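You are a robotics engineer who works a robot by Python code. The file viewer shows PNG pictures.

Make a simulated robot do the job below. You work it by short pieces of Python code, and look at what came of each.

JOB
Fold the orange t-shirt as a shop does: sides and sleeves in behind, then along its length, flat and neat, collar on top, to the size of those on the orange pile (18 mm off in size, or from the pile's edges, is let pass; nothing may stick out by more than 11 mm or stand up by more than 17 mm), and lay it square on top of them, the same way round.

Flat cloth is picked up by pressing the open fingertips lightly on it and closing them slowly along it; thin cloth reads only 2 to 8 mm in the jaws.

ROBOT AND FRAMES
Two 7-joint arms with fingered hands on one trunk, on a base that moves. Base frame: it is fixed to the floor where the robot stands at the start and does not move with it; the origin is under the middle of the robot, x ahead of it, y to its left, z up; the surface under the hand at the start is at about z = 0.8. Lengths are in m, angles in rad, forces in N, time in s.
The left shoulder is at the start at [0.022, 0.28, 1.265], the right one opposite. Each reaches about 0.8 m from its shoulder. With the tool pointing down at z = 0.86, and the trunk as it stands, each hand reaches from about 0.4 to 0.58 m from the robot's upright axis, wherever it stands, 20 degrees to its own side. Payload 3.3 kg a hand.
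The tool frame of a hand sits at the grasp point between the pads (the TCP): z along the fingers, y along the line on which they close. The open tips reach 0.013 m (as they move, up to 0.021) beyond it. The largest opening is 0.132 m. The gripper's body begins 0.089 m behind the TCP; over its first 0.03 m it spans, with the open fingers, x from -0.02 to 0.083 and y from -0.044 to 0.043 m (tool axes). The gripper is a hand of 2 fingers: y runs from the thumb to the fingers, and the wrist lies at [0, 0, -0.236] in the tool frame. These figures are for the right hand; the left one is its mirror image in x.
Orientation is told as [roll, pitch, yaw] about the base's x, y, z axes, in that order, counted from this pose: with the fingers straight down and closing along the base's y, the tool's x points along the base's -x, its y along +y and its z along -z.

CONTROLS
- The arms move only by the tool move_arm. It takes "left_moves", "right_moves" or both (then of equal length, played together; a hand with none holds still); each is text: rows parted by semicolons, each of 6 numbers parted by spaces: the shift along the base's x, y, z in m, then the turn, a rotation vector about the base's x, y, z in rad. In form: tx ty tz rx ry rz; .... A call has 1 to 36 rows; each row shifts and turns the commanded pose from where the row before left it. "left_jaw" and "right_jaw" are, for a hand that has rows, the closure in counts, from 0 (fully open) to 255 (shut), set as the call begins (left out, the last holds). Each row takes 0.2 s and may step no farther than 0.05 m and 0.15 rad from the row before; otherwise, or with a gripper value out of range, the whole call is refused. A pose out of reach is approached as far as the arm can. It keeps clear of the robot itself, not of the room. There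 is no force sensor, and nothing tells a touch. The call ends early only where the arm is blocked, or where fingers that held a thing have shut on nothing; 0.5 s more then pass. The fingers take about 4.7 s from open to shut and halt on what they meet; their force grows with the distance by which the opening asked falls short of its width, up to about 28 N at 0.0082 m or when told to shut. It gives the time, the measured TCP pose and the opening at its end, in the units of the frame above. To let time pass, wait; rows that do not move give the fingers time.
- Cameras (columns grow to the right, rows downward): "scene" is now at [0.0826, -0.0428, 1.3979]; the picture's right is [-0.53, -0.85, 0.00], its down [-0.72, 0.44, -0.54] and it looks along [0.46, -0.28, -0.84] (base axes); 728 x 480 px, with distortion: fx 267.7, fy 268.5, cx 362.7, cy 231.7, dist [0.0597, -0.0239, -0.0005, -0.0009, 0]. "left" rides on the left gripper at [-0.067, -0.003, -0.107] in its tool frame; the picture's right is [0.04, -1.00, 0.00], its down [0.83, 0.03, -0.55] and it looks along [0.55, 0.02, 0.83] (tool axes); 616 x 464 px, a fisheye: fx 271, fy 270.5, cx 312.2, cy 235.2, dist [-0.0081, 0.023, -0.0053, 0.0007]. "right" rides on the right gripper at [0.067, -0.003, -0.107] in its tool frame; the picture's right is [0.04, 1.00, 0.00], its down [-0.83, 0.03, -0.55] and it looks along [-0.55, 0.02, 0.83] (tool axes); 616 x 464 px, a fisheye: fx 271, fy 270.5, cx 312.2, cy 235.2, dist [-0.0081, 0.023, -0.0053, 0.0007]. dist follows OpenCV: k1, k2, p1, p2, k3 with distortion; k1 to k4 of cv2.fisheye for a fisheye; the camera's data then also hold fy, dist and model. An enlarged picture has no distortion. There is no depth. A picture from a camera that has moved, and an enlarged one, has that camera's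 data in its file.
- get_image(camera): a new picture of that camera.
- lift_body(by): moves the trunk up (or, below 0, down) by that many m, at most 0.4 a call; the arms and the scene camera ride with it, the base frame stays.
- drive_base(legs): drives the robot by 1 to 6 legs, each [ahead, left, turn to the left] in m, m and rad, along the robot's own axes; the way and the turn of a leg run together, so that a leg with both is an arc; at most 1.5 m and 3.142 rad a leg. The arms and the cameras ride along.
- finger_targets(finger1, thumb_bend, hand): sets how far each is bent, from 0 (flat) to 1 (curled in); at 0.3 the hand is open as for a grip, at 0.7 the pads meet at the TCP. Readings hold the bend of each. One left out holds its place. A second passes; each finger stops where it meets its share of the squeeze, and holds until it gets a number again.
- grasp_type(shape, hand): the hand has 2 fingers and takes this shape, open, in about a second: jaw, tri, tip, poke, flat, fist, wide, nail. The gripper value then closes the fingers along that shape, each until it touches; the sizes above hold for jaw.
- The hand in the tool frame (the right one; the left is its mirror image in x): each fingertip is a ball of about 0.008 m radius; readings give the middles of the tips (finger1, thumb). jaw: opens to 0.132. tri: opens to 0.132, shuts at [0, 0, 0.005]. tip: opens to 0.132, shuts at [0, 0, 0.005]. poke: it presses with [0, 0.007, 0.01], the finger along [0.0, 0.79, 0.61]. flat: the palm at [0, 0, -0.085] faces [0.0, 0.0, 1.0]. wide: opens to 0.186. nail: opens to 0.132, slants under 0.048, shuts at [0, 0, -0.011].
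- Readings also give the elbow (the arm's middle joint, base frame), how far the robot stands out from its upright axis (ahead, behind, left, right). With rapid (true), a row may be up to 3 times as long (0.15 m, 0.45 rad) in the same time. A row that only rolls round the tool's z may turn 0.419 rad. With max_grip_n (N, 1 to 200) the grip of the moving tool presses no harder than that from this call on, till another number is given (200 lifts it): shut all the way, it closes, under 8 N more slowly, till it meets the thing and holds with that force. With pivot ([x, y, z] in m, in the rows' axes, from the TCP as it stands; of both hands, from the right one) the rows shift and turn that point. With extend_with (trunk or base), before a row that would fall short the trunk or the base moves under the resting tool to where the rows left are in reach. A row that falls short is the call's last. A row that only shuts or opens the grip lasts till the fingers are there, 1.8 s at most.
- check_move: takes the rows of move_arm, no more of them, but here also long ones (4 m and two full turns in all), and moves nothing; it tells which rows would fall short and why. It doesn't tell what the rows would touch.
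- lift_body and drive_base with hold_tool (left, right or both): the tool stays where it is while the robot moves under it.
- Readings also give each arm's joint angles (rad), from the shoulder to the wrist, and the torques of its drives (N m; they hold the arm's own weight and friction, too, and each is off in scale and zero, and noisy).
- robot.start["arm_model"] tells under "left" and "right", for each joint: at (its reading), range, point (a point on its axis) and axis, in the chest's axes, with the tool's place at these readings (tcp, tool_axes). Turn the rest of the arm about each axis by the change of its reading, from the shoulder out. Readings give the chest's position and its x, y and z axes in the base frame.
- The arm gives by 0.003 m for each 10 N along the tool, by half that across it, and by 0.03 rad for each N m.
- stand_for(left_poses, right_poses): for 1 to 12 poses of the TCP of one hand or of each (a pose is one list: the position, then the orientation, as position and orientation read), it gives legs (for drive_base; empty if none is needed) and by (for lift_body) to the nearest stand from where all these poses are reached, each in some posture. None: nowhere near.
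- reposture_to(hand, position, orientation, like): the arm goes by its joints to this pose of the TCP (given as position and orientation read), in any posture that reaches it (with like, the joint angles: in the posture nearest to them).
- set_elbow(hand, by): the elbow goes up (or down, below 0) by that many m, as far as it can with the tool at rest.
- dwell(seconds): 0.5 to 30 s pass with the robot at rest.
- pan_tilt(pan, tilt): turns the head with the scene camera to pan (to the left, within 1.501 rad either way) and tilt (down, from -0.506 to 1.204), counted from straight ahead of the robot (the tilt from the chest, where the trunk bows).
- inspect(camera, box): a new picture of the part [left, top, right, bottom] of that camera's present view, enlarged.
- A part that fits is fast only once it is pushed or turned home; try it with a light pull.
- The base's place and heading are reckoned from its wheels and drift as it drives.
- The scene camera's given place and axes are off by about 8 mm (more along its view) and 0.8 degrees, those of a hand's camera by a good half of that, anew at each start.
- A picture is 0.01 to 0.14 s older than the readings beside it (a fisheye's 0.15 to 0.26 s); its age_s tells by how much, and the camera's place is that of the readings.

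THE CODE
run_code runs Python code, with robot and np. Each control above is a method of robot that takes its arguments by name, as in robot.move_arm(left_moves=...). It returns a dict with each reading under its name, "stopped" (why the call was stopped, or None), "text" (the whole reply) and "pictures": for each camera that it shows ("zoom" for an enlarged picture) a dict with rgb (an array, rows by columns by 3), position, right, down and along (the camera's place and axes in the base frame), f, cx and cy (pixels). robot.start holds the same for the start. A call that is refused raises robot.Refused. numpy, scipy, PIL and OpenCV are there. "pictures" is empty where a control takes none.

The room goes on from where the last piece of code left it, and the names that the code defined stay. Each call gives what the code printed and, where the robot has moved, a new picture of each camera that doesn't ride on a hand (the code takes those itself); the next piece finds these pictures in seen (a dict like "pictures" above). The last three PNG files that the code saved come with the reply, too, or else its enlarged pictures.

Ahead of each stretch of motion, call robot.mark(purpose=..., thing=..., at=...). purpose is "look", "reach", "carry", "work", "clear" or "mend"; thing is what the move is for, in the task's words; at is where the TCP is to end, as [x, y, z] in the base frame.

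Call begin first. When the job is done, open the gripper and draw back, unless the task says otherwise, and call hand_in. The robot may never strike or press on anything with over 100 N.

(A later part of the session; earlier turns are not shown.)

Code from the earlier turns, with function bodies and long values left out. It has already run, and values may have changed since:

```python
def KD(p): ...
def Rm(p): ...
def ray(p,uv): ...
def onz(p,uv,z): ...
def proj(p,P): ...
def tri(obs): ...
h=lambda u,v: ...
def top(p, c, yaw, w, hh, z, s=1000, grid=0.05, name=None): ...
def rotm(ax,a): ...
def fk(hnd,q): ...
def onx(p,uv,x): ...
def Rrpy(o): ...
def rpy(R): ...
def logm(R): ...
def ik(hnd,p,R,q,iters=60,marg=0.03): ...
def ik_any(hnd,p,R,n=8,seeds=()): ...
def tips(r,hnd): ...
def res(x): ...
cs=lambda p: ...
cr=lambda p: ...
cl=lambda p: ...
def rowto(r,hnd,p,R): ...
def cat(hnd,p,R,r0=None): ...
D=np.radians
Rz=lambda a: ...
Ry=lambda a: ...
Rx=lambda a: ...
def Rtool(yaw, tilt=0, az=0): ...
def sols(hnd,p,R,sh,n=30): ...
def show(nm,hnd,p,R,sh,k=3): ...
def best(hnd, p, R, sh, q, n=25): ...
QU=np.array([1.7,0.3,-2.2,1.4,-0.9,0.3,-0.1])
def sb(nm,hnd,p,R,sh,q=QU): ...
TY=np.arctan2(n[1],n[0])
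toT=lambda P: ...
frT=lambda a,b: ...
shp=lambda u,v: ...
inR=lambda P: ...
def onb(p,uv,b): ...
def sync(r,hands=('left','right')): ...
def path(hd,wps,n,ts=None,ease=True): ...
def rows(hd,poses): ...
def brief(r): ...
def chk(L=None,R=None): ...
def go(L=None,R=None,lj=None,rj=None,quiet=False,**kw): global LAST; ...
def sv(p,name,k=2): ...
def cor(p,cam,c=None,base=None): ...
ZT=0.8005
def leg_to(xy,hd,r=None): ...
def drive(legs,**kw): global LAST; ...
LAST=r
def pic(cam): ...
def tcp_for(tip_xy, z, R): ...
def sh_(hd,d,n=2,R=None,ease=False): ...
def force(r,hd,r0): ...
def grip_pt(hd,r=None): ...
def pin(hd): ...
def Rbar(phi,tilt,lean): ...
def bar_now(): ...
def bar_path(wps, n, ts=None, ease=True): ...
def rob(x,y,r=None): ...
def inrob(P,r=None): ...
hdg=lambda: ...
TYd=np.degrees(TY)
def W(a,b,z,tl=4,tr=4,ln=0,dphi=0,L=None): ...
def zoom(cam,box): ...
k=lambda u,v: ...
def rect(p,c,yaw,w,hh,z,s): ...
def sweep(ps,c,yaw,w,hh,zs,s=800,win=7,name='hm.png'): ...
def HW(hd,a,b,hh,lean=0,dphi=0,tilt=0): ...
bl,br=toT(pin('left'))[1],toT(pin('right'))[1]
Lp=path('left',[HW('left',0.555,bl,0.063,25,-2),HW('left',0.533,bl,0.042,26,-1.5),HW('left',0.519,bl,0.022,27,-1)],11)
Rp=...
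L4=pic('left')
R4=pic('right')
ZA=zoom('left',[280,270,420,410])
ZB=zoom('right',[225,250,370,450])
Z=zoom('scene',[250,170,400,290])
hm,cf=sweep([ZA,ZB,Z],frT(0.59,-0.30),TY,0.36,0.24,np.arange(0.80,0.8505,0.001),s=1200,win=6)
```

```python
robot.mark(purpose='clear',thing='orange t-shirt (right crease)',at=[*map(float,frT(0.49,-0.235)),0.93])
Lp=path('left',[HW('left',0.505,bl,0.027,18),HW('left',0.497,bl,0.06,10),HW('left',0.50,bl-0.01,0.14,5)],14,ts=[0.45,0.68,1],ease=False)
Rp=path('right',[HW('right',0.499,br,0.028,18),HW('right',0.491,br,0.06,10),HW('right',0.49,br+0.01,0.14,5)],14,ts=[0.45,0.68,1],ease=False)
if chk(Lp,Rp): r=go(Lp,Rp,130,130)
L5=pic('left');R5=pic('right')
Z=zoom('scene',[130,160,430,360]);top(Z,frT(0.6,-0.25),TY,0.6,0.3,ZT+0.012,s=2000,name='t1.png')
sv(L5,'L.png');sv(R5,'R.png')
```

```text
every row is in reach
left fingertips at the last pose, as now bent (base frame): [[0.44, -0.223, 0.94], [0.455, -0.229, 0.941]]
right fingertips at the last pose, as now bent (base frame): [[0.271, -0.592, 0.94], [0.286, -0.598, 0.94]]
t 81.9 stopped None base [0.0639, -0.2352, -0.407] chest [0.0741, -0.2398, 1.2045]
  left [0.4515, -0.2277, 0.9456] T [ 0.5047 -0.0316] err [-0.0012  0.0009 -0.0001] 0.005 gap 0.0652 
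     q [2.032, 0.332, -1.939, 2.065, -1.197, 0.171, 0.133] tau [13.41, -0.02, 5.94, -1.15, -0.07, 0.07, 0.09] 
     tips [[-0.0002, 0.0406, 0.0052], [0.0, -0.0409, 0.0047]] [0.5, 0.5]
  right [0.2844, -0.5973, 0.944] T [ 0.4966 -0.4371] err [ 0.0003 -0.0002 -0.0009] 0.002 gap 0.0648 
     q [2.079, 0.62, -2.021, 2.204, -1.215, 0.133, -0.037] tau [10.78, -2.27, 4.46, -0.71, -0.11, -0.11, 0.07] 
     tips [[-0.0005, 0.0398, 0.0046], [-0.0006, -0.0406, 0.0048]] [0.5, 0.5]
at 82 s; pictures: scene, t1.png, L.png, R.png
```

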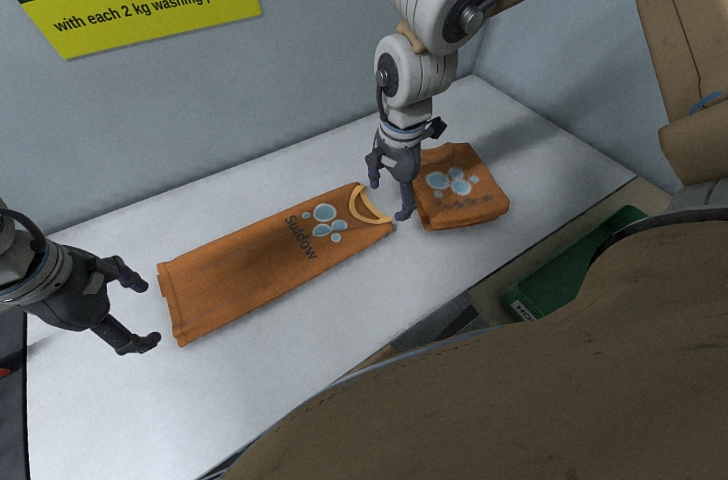

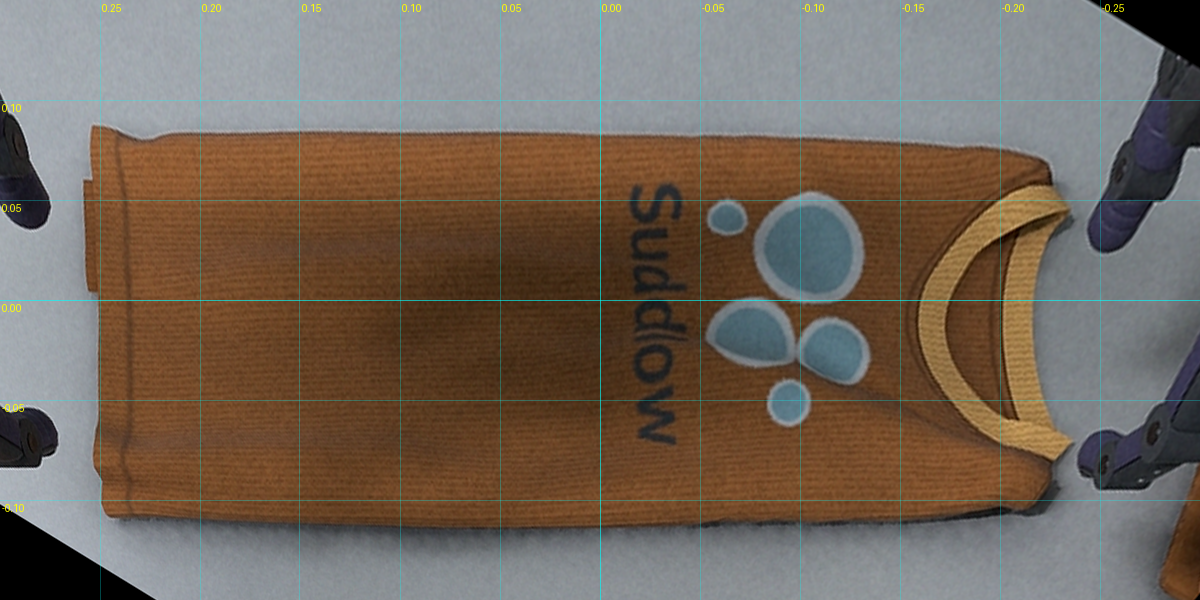

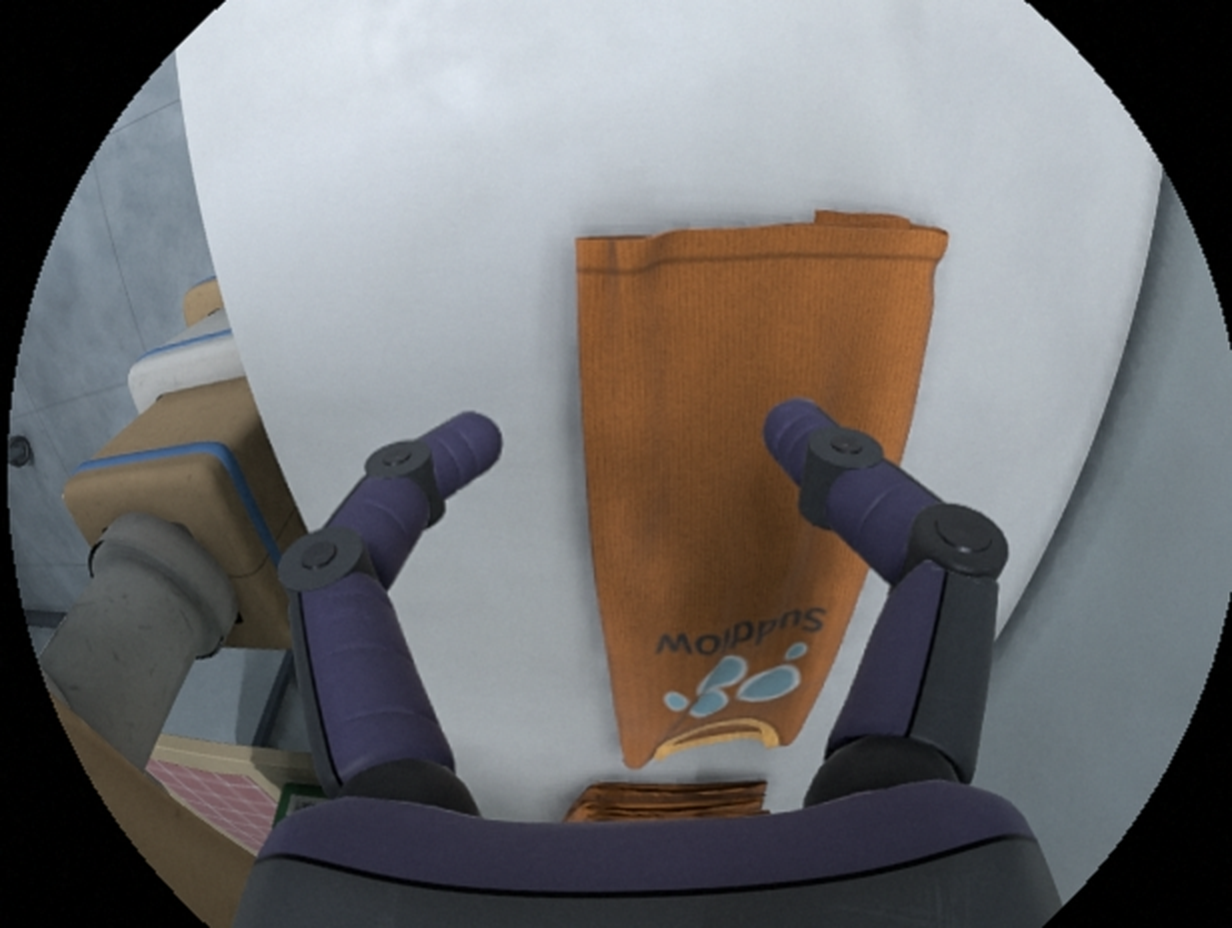

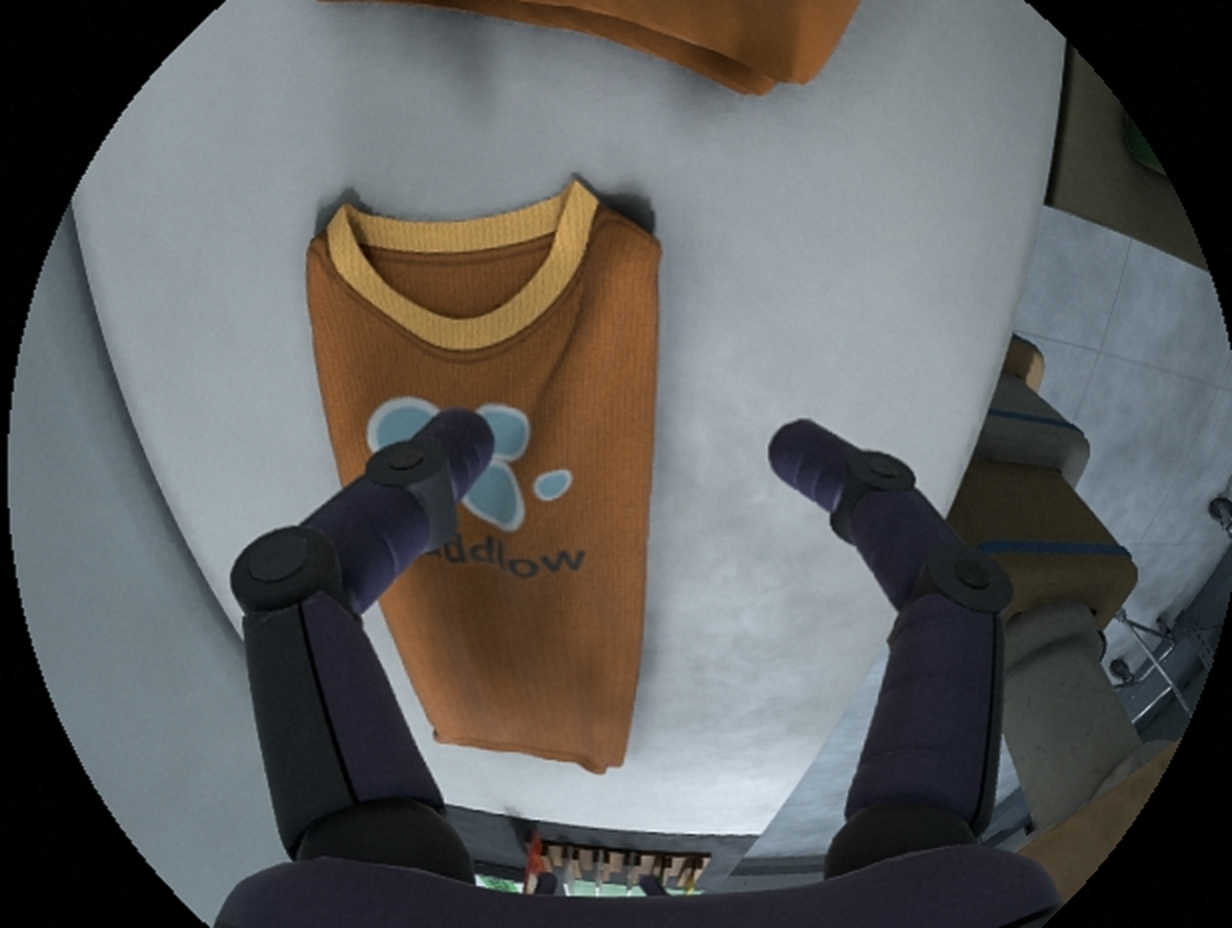

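```python
ZA=zoom('left',[280,200,460,390]);ZA1=zoom('left',[280,100,480,260]);ZB=zoom('right',[150,85,340,290]);ZB1=zoom('right',[170,240,335,390]);Z1_=zoom('scene',[255,170,405,290]);Z2_=zoom('scene',[150,220,310,355])
hm,cf=sweep([ZA,ZB,ZB1,Z1_,Z2_,ZA1],frT(0.59,-0.24),TY,0.54,0.24,np.arange(0.80,0.8405,0.001),s=1200,win=7)
cols=np.arange(24,630,36)
print('b    ',np.round(-0.24+(324-cols)/1200,2))
for i in range(30,270,12):print('%.3f'%(0.59+(144-i)/1200),np.round((hm[i,cols]-ZT)*1000).astype(int))
ZP=zoom('scene',[390,135,520,240]);sv(ZP,'t1.png',2);sv(ZB,'t2.png',2)
```

```text
b     [ 0.01 -0.02 -0.05 -0.08 -0.11 -0.14 -0.17 -0.2  -0.23 -0.26 -0.29 -0.32
 -0.35 -0.38 -0.41 -0.44 -0.47]
0.685 [11 11 14 14 15 11  5 13 14  8  7 11 11 10  9  7 15]
0.675 [11 14 29 23 24 16 12  2 18 16 21 20 21 20 19 18 22]
0.665 [10 17 33 29 35  2 19  2 35  2 34 27 33 31 27 26 22]
0.655 [ 8 16 37 16 25  2  3  0 40 12 40 40 40 40 37 29 18]
0.645 [ 7  9 12 11 34  3  4  0 10 12 12 14 17 15 40 13  2]
0.635 [ 7 12 11 40 38  2  8 11 10 10 39 14 39 15 34 10 14]
0.625 [ 7 12 11 39 39 32 20  2 26  0 30 17  1 14 10  8  3]
0.615 [ 7 12 15 39 39  1  0  2  0  0 13 18 40 13 10  8  3]
0.605 [ 7 12 14 39 40 12 31 30 25  0 15 12 16 13 11 34  3]
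0.595 [ 8 11 12 32 40 26 23  7 24  0 15 13 16 38 12 34  3]
0.585 [ 8 12 10 40 20 18  8 17 18  2 15 28 16 18 13 37  3]
0.575 [10 13 19 19 18 18 18  0 18  0 22 34 33 18 13 10  3]
0.565 [11 13 19 19 19 19 19  9  2  8 23 27 22 19 13  9  3]
0.555 [11 14 19 18 19 28 27 27  0  5 32 29 29 18 13  9  3]
0.545 [ 0 14 18 18 18 27 10  1 17  1 16  4 29 26 26 10  3]
0.535 [ 0 14 18 18 25 26 25 25 16  5 15  4 22  4 22 11 11]
0.525 [38 25 38 18 25 19 17 24 17  4 15  6  0  4  4 22 11]
0.515 [22 26 29 33 27 39 17 29  1  4  5  6  0 39  4 23 11]
0.505 [15 19 40 33 39 39 17 37  2  3  3  5 40  5  3  6 16]
0.495 [ 1  8  8  6 36  5  5  1  2  3  3  4  4  4  3  7  6]
at 82 s; pictures: hm.png, t1.png, t2.png
```

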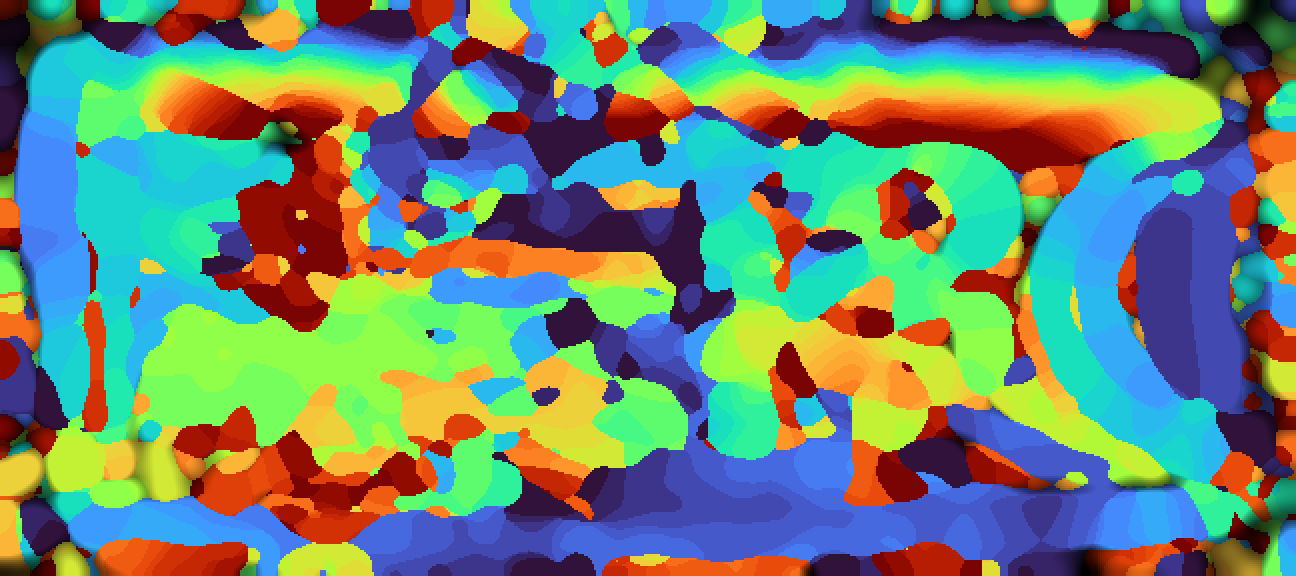

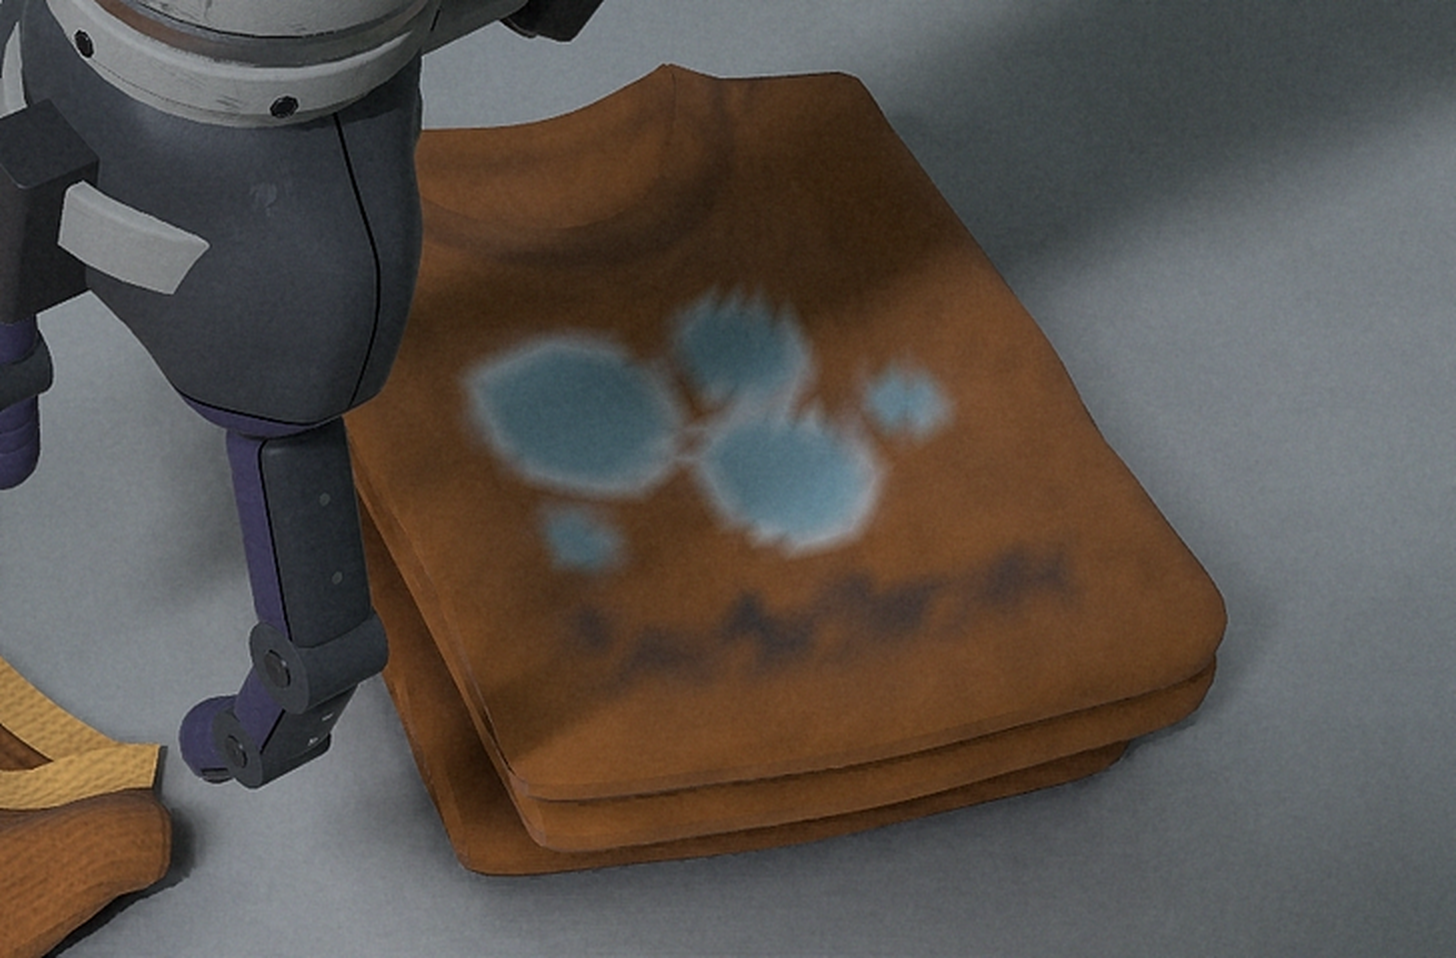

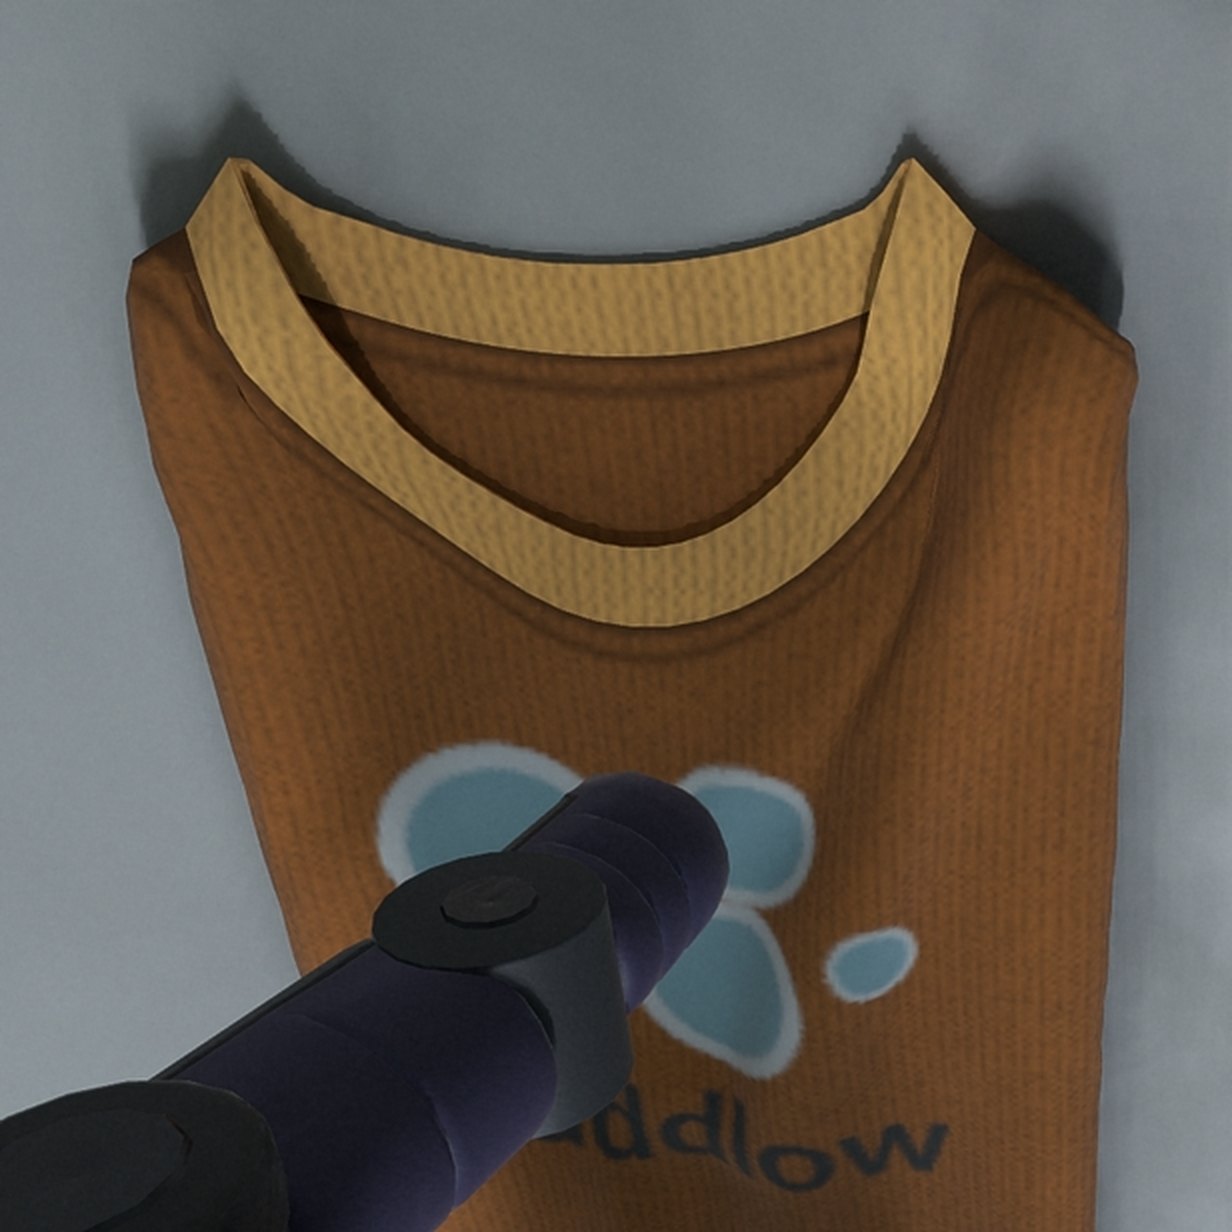

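```python
PY=TY+D(-16.5);PC=frT(0.527,-0.655)
top(ZP,PC,PY,0.32,0.32,0.853,s=2500,grid=0.02,name='t1.png')
ZRp=zoom('right',[150,0,440,60]);sv(ZRp,'t2.png',2)
ZLp2=zoom('left',[275,380,395,412]);sv(ZLp2,'t3.png',2)
```

```text
at 82 s; pictures: t1.png, t2.png, t3.png
```

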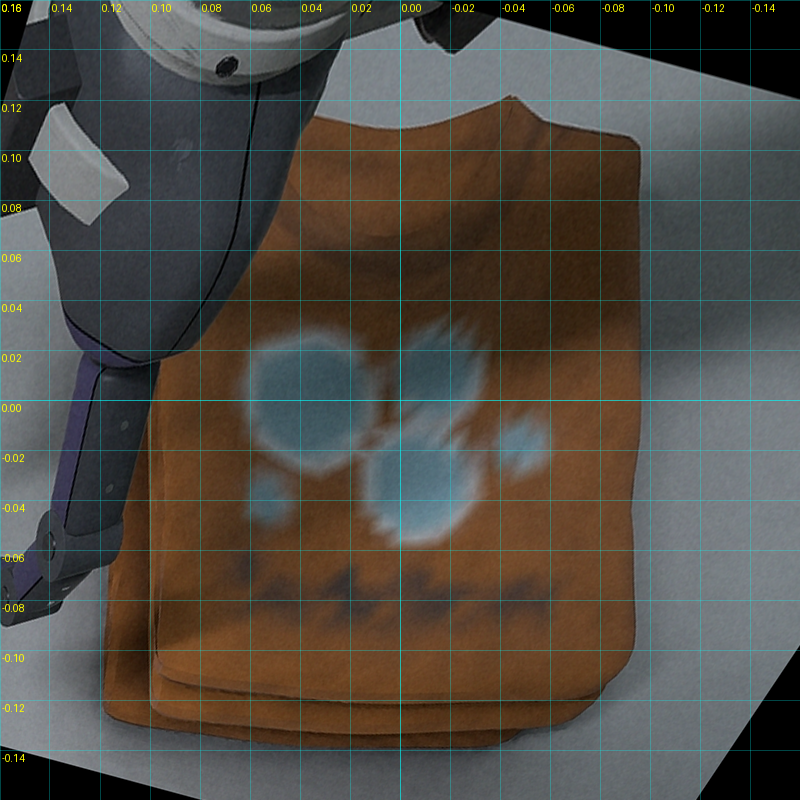

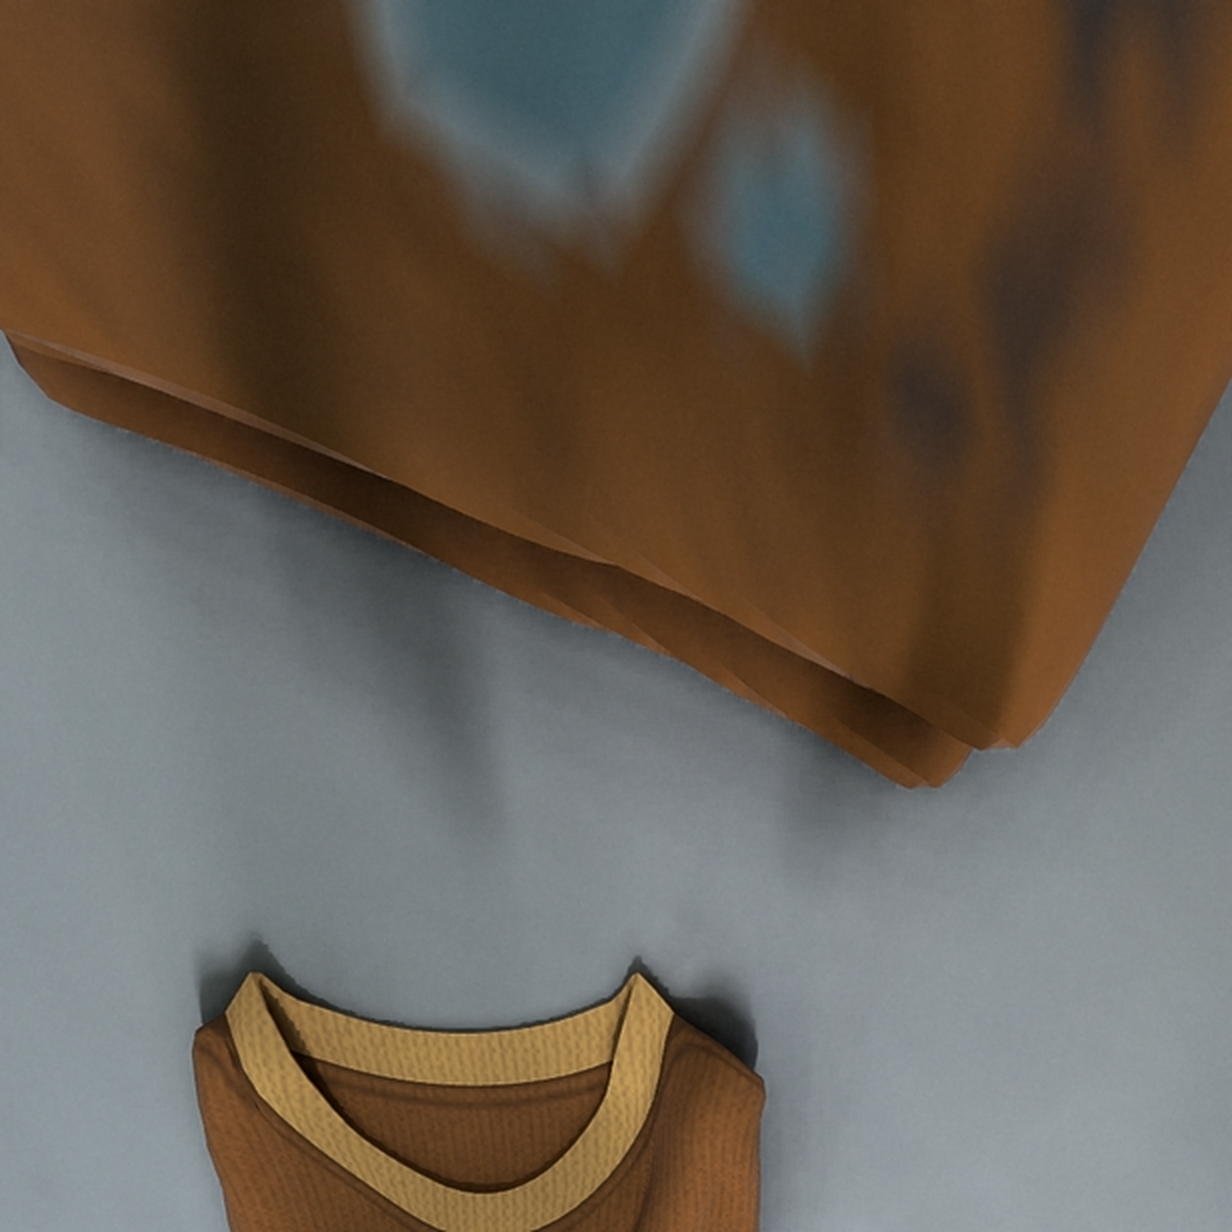

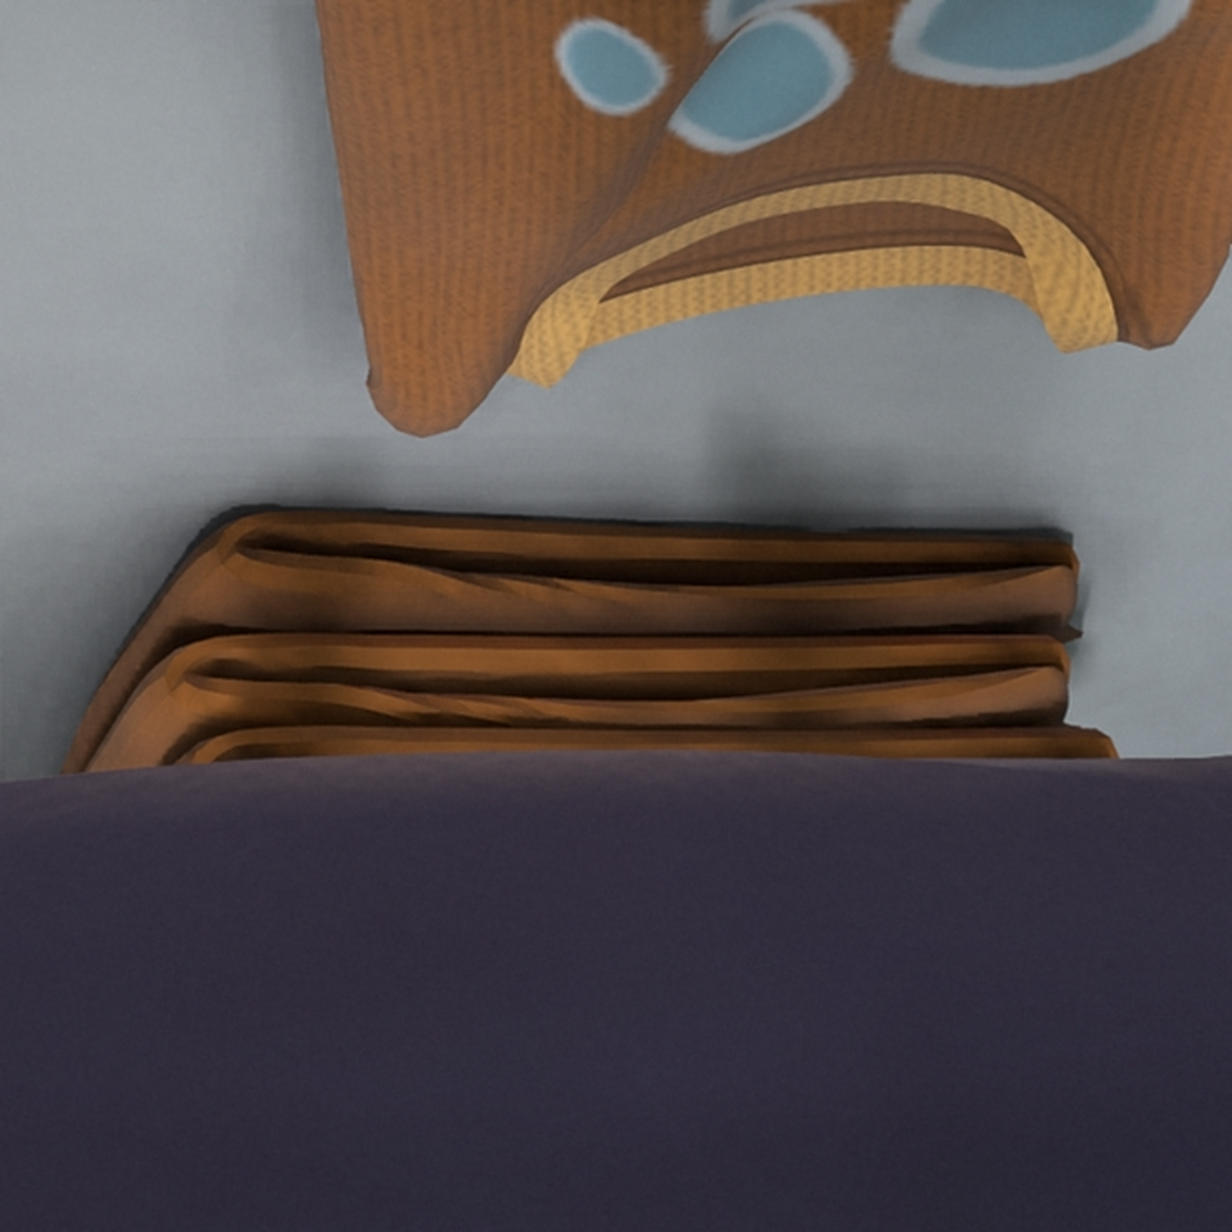

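```python
def virt(pose,stance):
    # pose in the base frame as seen from a stance (a,b,psi), mapped to where the robot stands now
    a,b,ps=stance;X,Y,t=LAST['robot x, y, heading'];Rd=Rz(t-(TY+D(ps)))
    p=np.r_[frT(a,b),0];return (Rd@(pose[0]-p)+[X,Y,0],Rd@pose[1])
def inst(pose,stance):
    a,b,ps=stance;Rd=Rz(-(TY+D(ps)));return Rd@(pose[0]-np.r_[frT(a,b),0]),Rd@pose[1]
def pick(tl,tr,z=0.82,bm=-0.246):
    RL=Rbar(TYd-180,tl,0);RR=Rbar(TYd-180,tr,0)
    return (tcp_for(frT(0.662,bm),z,RL),RL),(tcp_for(frT(0.511,bm),z,RR),RR)
for stc in((0.175,-0.195,-8),(0.17,-0.16,-14),(0.165,-0.12,-20)):
  for tl,tr in((-8,0),(-12,-8),(-18,-12)):
    pl,pr=pick(tl,tr);pl2,pr2=pick(tl,tr,0.93)
    Lp=path('left',[virt(pl2,stc),virt(pl,stc)],12);Rp=path('right',[virt(pr2,stc),virt(pr,stc)],12)
    t=robot.check_move(left_moves=rows('left',Lp),right_moves=rows('right',Rp))['text']
    q,mg=best('left',*inst(pl,stc),1.204,QU);q2,mg2=best('right',*inst(pr,stc),1.204,QU)
    print(stc,tl,tr,'%.2f %.2f'%(mg,mg2),np.round(q,2),[l[:170] for l in t.split('\n') if 'fingertips' not in l])
```

```text
(0.175, -0.195, -8) -8 0 -1.00 0.17 [ 1.66 -0.4  -2.57  0.83 -0.7   0.54 -1.48] ["left hand would fall short: row 5, 11, 12 (row 5: the arm would meet the robot's body; short by 0.006 m and 0.052 rad; the last pose is in reach with the trunk moved by -"]
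(0.175, -0.195, -8) -12 -8 -1.00 0.19 [ 1.69 -0.4  -2.57  0.93 -0.68  0.44 -1.42] ["left hand would fall short: row 5, 6, 7, 8, 9, 10, 11, 12 (row 5: the arm would meet the robot's body; short by 0.003 m and 0.035 rad; the last pose is in reach with the "]
(0.175, -0.195, -8) -18 -12 -1.00 0.19 [ 1.73 -0.4  -2.57  1.06 -0.66  0.27 -1.34] ['every row is in reach']
(0.17, -0.16, -14) -8 0 -1.00 0.14 [ 1.62 -0.4  -2.57  0.74 -0.77  0.58 -1.47] ['every row is in reach']
(0.17, -0.16, -14) -12 -8 -1.00 0.20 [ 1.66 -0.4  -2.57  0.84 -0.74  0.47 -1.39] ["left hand would fall short: row 6, 10, 11, 12 (row 6: the arm would meet the robot's body; short by 0.006 m and 0.122 rad; the last pose is in reach with the trunk moved "]
(0.17, -0.16, -14) -18 -12 -1.00 0.22 [ 1.7  -0.4  -2.57  1.   -0.72  0.3  -1.3 ] ['every row is in reach']
(0.165, -0.12, -20) -8 0 -1.00 0.12 [ 1.57 -0.4  -2.57  0.62 -0.83  0.61 -1.47] ["left hand would fall short: row 6 (row 6: the arm would meet the robot's body; short by 0.009 m and 0.192 rad; the last pose is in reach with the trunk moved by -0.4 m; w"]
(0.165, -0.12, -20) -12 -8 -1.00 0.21 [ 1.61 -0.4  -2.57  0.73 -0.81  0.51 -1.39] ["left hand would fall short: row 6, 7, 8, 9, 10, 11, 12 (row 6: the arm would meet the robot's body; short by 0.005 m and 0.105 rad; the last pose is in reach with the tru"]
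(0.165, -0.12, -20) -18 -12 -1.00 0.24 [ 1.66 -0.4  -2.57  0.89 -0.79  0.35 -1.28] ["left hand would fall short: row 12 (row 12: the arm would meet the robot's body; short by 0.007 m and 0.0 rad; the last pose is in reach with the trunk moved by -0.1 m; w"]
at 82 s; pictures: scene
```

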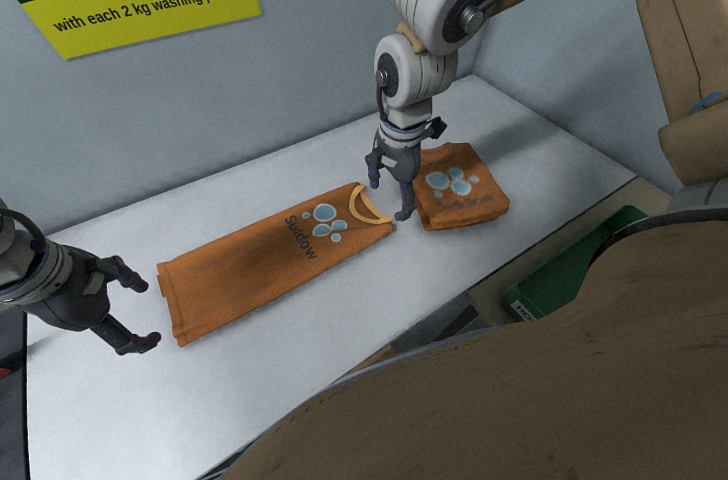

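```python
for stc in((0.16,-0.10,-25),(0.16,-0.125,-25),(0.16,-0.09,-29)):
  for tl,tr in((-6,-6),(-12,-10),(-16,-16)):
    pl,pr=pick(tl,tr);pl2,pr2=pick(tl,tr,0.93)
    Lp=path('left',[virt(pl2,stc),virt(pl,stc)],12);Rp=path('right',[virt(pr2,stc),virt(pr,stc)],12)
    t=robot.check_move(left_moves=rows('left',Lp),right_moves=rows('right',Rp))['text']
    q,mg=best('left',*inst(pl,stc),1.204,QU);q2,mg2=best('right',*inst(pr,stc),1.204,QU)
    print(stc,tl,tr,'%.2f %.2f'%(mg,mg2),np.round(q,2),np.round(q2,2),[l[:120] for l in t.split('\n') if 'fingertips' not in l])
PYd=-17.0
pe=np.array([np.cos(TY+D(PYd)),np.sin(TY+D(PYd))]);pl_=np.array([-pe[1],pe[0]])
def onpile(s,z,lean,tl,tr,Lb=0.156,v=0):
    o=[]
    for sg,t in((1,tl),(-1,tr)):
        R=Rbar(TYd+PYd-90,t,lean);o.append((np.r_[PC+s*pe+(v+sg*Lb/2)*pl_,z],R))
    return o
for stc in((0.155,-0.22,-45),(0.155,-0.22,-50),(0.155,-0.22,-55)):
  for s,z,ln,tl,tr in((0.11,1.10,60,0,0),(0.11,1.10,60,10,-10),(0.0,0.99,45,5,-10),(-0.10,0.89,25,0,-10),(-0.10,0.89,25,10,-10),(-0.11,0.89,10,0,-10)):
    a,b=onpile(s,z,ln,tl,tr)
    q,mg=best('left',*inst(a,stc),1.204,QU);q2,mg2=best('right',*inst(b,stc),1.204,QU)
    print(stc,(s,ln,tl,tr),'%.2f %.2f'%(mg,mg2),np.round(q,2),np.round(q2,2))
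```

```text
(0.16, -0.1, -25) -6 -6 -1.00 0.14 [ 1.49 -0.4  -2.57  0.41 -0.95  0.7  -1.58] [ 1.56 -0.26 -1.97  1.18 -1.15  0.05  1.04] ["left hand would fall short: row 11, 12 (row 11: the arm would meet the robot's body; short by 0.021 m and 0.0 rad; anoth"]
(0.16, -0.1, -25) -12 -10 0.00 0.19 [ 1.52 -0.4  -2.52  0.53 -0.96  0.53 -1.52] [ 1.56 -0.21 -1.95  1.3  -1.12 -0.07  1.1 ] ['every row is in reach']
(0.16, -0.1, -25) -16 -16 0.03 0.24 [ 1.49 -0.37 -2.27  0.53 -1.1   0.25 -1.65] [ 1.54 -0.16 -1.94  1.46 -1.09 -0.24  1.18] ['every row is in reach']
(0.16, -0.125, -25) -6 -6 0.09 0.07 [ 1.53 -0.31 -2.42  0.52 -1.02  0.57 -1.66] [ 1.52 -0.33 -1.91  1.09 -1.21  0.01  1.01] ["right hand would fall short: row 10, 11, 12 (row 10: the arm would meet the robot's body; short by 0.011 m and 0.0 rad; "]
(0.16, -0.125, -25) -12 -10 0.17 0.12 [ 1.53 -0.23 -2.14  0.69 -1.14  0.18 -1.68] [ 1.51 -0.28 -1.88  1.23 -1.19 -0.11  1.08] ['every row is in reach']
(0.16, -0.125, -25) -16 -16 0.21 0.18 [ 1.53 -0.19 -2.07  0.81 -1.16  0.02 -1.63] [ 1.51 -0.23 -1.9   1.39 -1.15 -0.26  1.18] ['every row is in reach']
(0.16, -0.09, -29) -6 -6 -1.00 0.08 [ 1.5  -0.36 -2.57  0.42 -0.96  0.7  -1.56] [ 1.52 -0.32 -1.93  1.05 -1.18  0.05  0.9 ] ["right hand would fall short: row 11 (row 11: the arm would meet the robot's body; short by 0.011 m and 0.0 rad; another "]
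(0.16, -0.09, -29) -12 -10 0.11 0.14 [ 1.52 -0.29 -2.27  0.57 -1.1   0.32 -1.62] [ 1.52 -0.26 -1.9   1.19 -1.16 -0.07  0.97] ['every row is in reach']
(0.16, -0.09, -29) -16 -16 0.15 0.21 [ 1.51 -0.25 -2.13  0.67 -1.16  0.1  -1.62] [ 1.5  -0.19 -1.88  1.37 -1.12 -0.25  1.04] ['every row is in reach']
(0.155, -0.22, -45) (0.11, 60, 0, 0) 0.16 0.57 [ 1.36 -0.24 -1.04  0.89 -0.15 -1.64 -1.72] [ 1.69  0.17 -1.61  0.87 -0.61 -0.12 -1.38]
(0.155, -0.22, -45) (0.11, 60, 10, -10) 0.31 0.57 [ 1.27 -0.09 -0.96  1.18 -0.29 -1.59 -1.67] [ 1.71  0.17 -1.75  0.73 -0.49  0.23 -1.35]
(0.155, -0.22, -45) (0.0, 45, 5, -10) -1.00 0.78 [ 1.76 -0.4  -1.85  0.92 -1.47 -0.43  0.21] [ 1.63  0.47 -1.71  1.29 -0.68 -0.   -1.28]
(0.155, -0.22, -45) (-0.1, 25, 0, -10) -1.00 0.63 [ 1.58 -0.4  -1.77  0.96 -1.47 -0.29  0.28] [ 1.63  0.5  -1.88  1.41 -0.83  0.07 -1.15]
(0.155, -0.22, -45) (-0.1, 25, 10, -10) 0.03 0.63 [ 1.67 -0.37 -1.92  1.16 -1.29 -0.22  0.43] [ 1.63  0.5  -1.88  1.41 -0.83  0.07 -1.15]
(0.155, -0.22, -45) (-0.11, 10, 0, -10) -1.00 0.49 [ 1.6  -0.4  -1.73  0.77 -1.44 -0.03  0.09] [ 1.72  0.24 -2.08  1.06 -0.97  0.45 -1.13]
(0.155, -0.22, -50) (0.11, 60, 0, 0) 0.24 0.34 [ 1.31 -0.09 -1.08  1.09  0.05 -1.77 -1.87] [ 1.73 -0.06 -1.86  0.58 -0.49  0.13 -1.25]
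(0.155, -0.22, -50) (0.11, 60, 10, -10) 0.17 0.28 [ 2.02 -0.23 -2.16  1.07 -1.27 -0.34  0.2 ] [ 1.7  -0.12 -2.19  0.34 -0.17  0.55 -0.98]
(0.155, -0.22, -50) (0.0, 45, 5, -10) 0.00 0.71 [ 1.92 -0.4  -2.15  1.11 -1.37 -0.13  0.47] [ 1.62  0.31 -1.71  1.11 -0.68  0.09 -1.33]
(0.155, -0.22, -50) (-0.1, 25, 0, -10) -1.00 0.64 [ 1.64 -0.4  -1.88  0.98 -1.47 -0.17  0.39] [ 1.62  0.35 -1.88  1.24 -0.83  0.15 -1.21]
(0.155, -0.22, -50) (-0.1, 25, 10, -10) 0.10 0.64 [ 1.75 -0.3  -2.01  1.33 -1.25 -0.17  0.61] [ 1.62  0.35 -1.88  1.24 -0.83  0.15 -1.21]
(0.155, -0.22, -50) (-0.11, 10, 0, -10) -1.00 0.44 [ 1.64 -0.4  -1.86  0.74 -1.43  0.1   0.15] [ 1.68  0.04 -2.12  0.78 -1.    0.58 -1.25]
(0.155, -0.22, -55) (0.11, 60, 0, 0) 0.05 -1.00 [ 1.99 -0.35 -2.33  0.84 -1.4  -0.13  0.22] [ 1.74 -0.3  -2.57  0.34 -0.05  0.43 -0.58]
(0.155, -0.22, -55) (0.11, 60, 10, -10) 0.19 -1.00 [ 2.1  -0.16 -2.27  1.27 -1.28 -0.29  0.38] [ 1.75 -0.18 -2.35  0.43  0.01  0.51 -0.76]
(0.155, -0.22, -55) (0.0, 45, 5, -10) 0.07 0.52 [ 2.   -0.34 -2.24  1.31 -1.32 -0.06  0.65] [ 1.63  0.12 -1.75  0.89 -0.66  0.21 -1.38]
(0.155, -0.22, -55) (-0.1, 25, 0, -10) 0.00 0.58 [ 1.78 -0.4  -2.14  1.15 -1.31  0.09  0.62] [ 1.6   0.18 -1.88  1.04 -0.85  0.24 -1.29]
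(0.155, -0.22, -55) (-0.1, 25, 10, -10) 0.17 0.58 [ 1.81 -0.23 -2.09  1.48 -1.21 -0.14  0.77] [ 1.6   0.18 -1.88  1.04 -0.85  0.24 -1.29]
(0.155, -0.22, -55) (-0.11, 10, 0, -10) 0.12 0.17 [ 1.8  -0.28 -2.12  1.12 -1.19  0.31  0.5 ] [ 1.65 -0.19 -2.4   0.52 -0.82  0.87 -1.16]
at 82 s; pictures: scene
```

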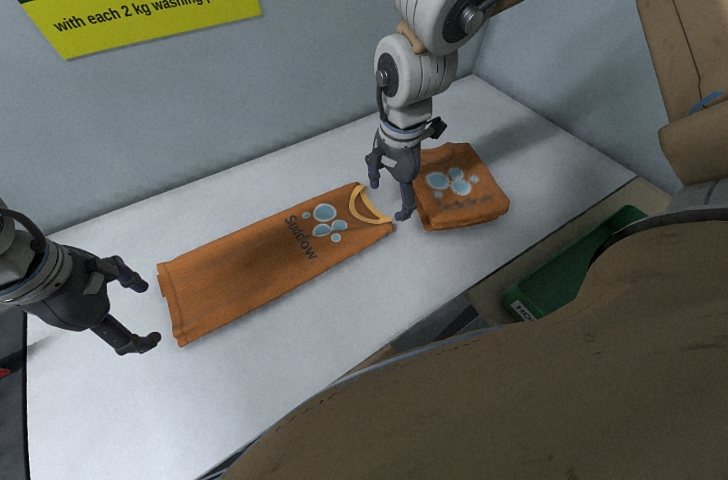

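```python
robot.mark(purpose='reach',thing='orange t-shirt (mid-line, both creases)',at=[*map(float,frT(0.586,-0.246)),0.82])
r=drive([leg_to(frT(0.158,-0.125),TY+D(-25))])
L5=pic('left');R5=pic('right');S5=pic('scene')
top(S5,frT(0.6,-0.25),TY,0.6,0.3,ZT+0.012,s=2000,name='t1.png')
top(L5,frT(0.6,-0.25),TY,0.6,0.3,ZT+0.012,s=2000,name='t2.png')
top(R5,frT(0.6,-0.25),TY,0.6,0.3,ZT+0.012,s=2000,name='t3.png')
```

```text
t 83.5 stopped None base [0.0971, -0.177, -0.853] chest [0.1038, -0.1835, 1.2045]
  left [0.4498, -0.3352, 0.9455] T [ 0.5454 -0.1311] err [0. 0. 0.] 0.000 gap 0.0652 
     q [2.032, 0.33, -1.939, 2.065, -1.197, 0.171, 0.133] tau [13.32, 0.16, 6.23, -1.16, 0.0, -0.07, 0.12] 
     tips [[-0.0002, 0.0406, 0.0052], [0.0, -0.0409, 0.0047]] [0.5, 0.5]
  right [0.1396, -0.5968, 0.9439] T [ 0.3633 -0.4937] err [0. 0. 0.] 0.000 gap 0.0648 
     q [2.077, 0.621, -2.021, 2.204, -1.215, 0.131, -0.037] tau [11.57, -2.69, 4.22, -0.73, -0.16, -0.06, 0.06] 
     tips [[-0.0005, 0.0398, 0.0046], [-0.0006, -0.0406, 0.0048]] [0.5, 0.5]
base T [ 0.1589 -0.1245] -25.69143237067793
at 83 s; pictures: scene, t1.png, t2.png, t3.png
```

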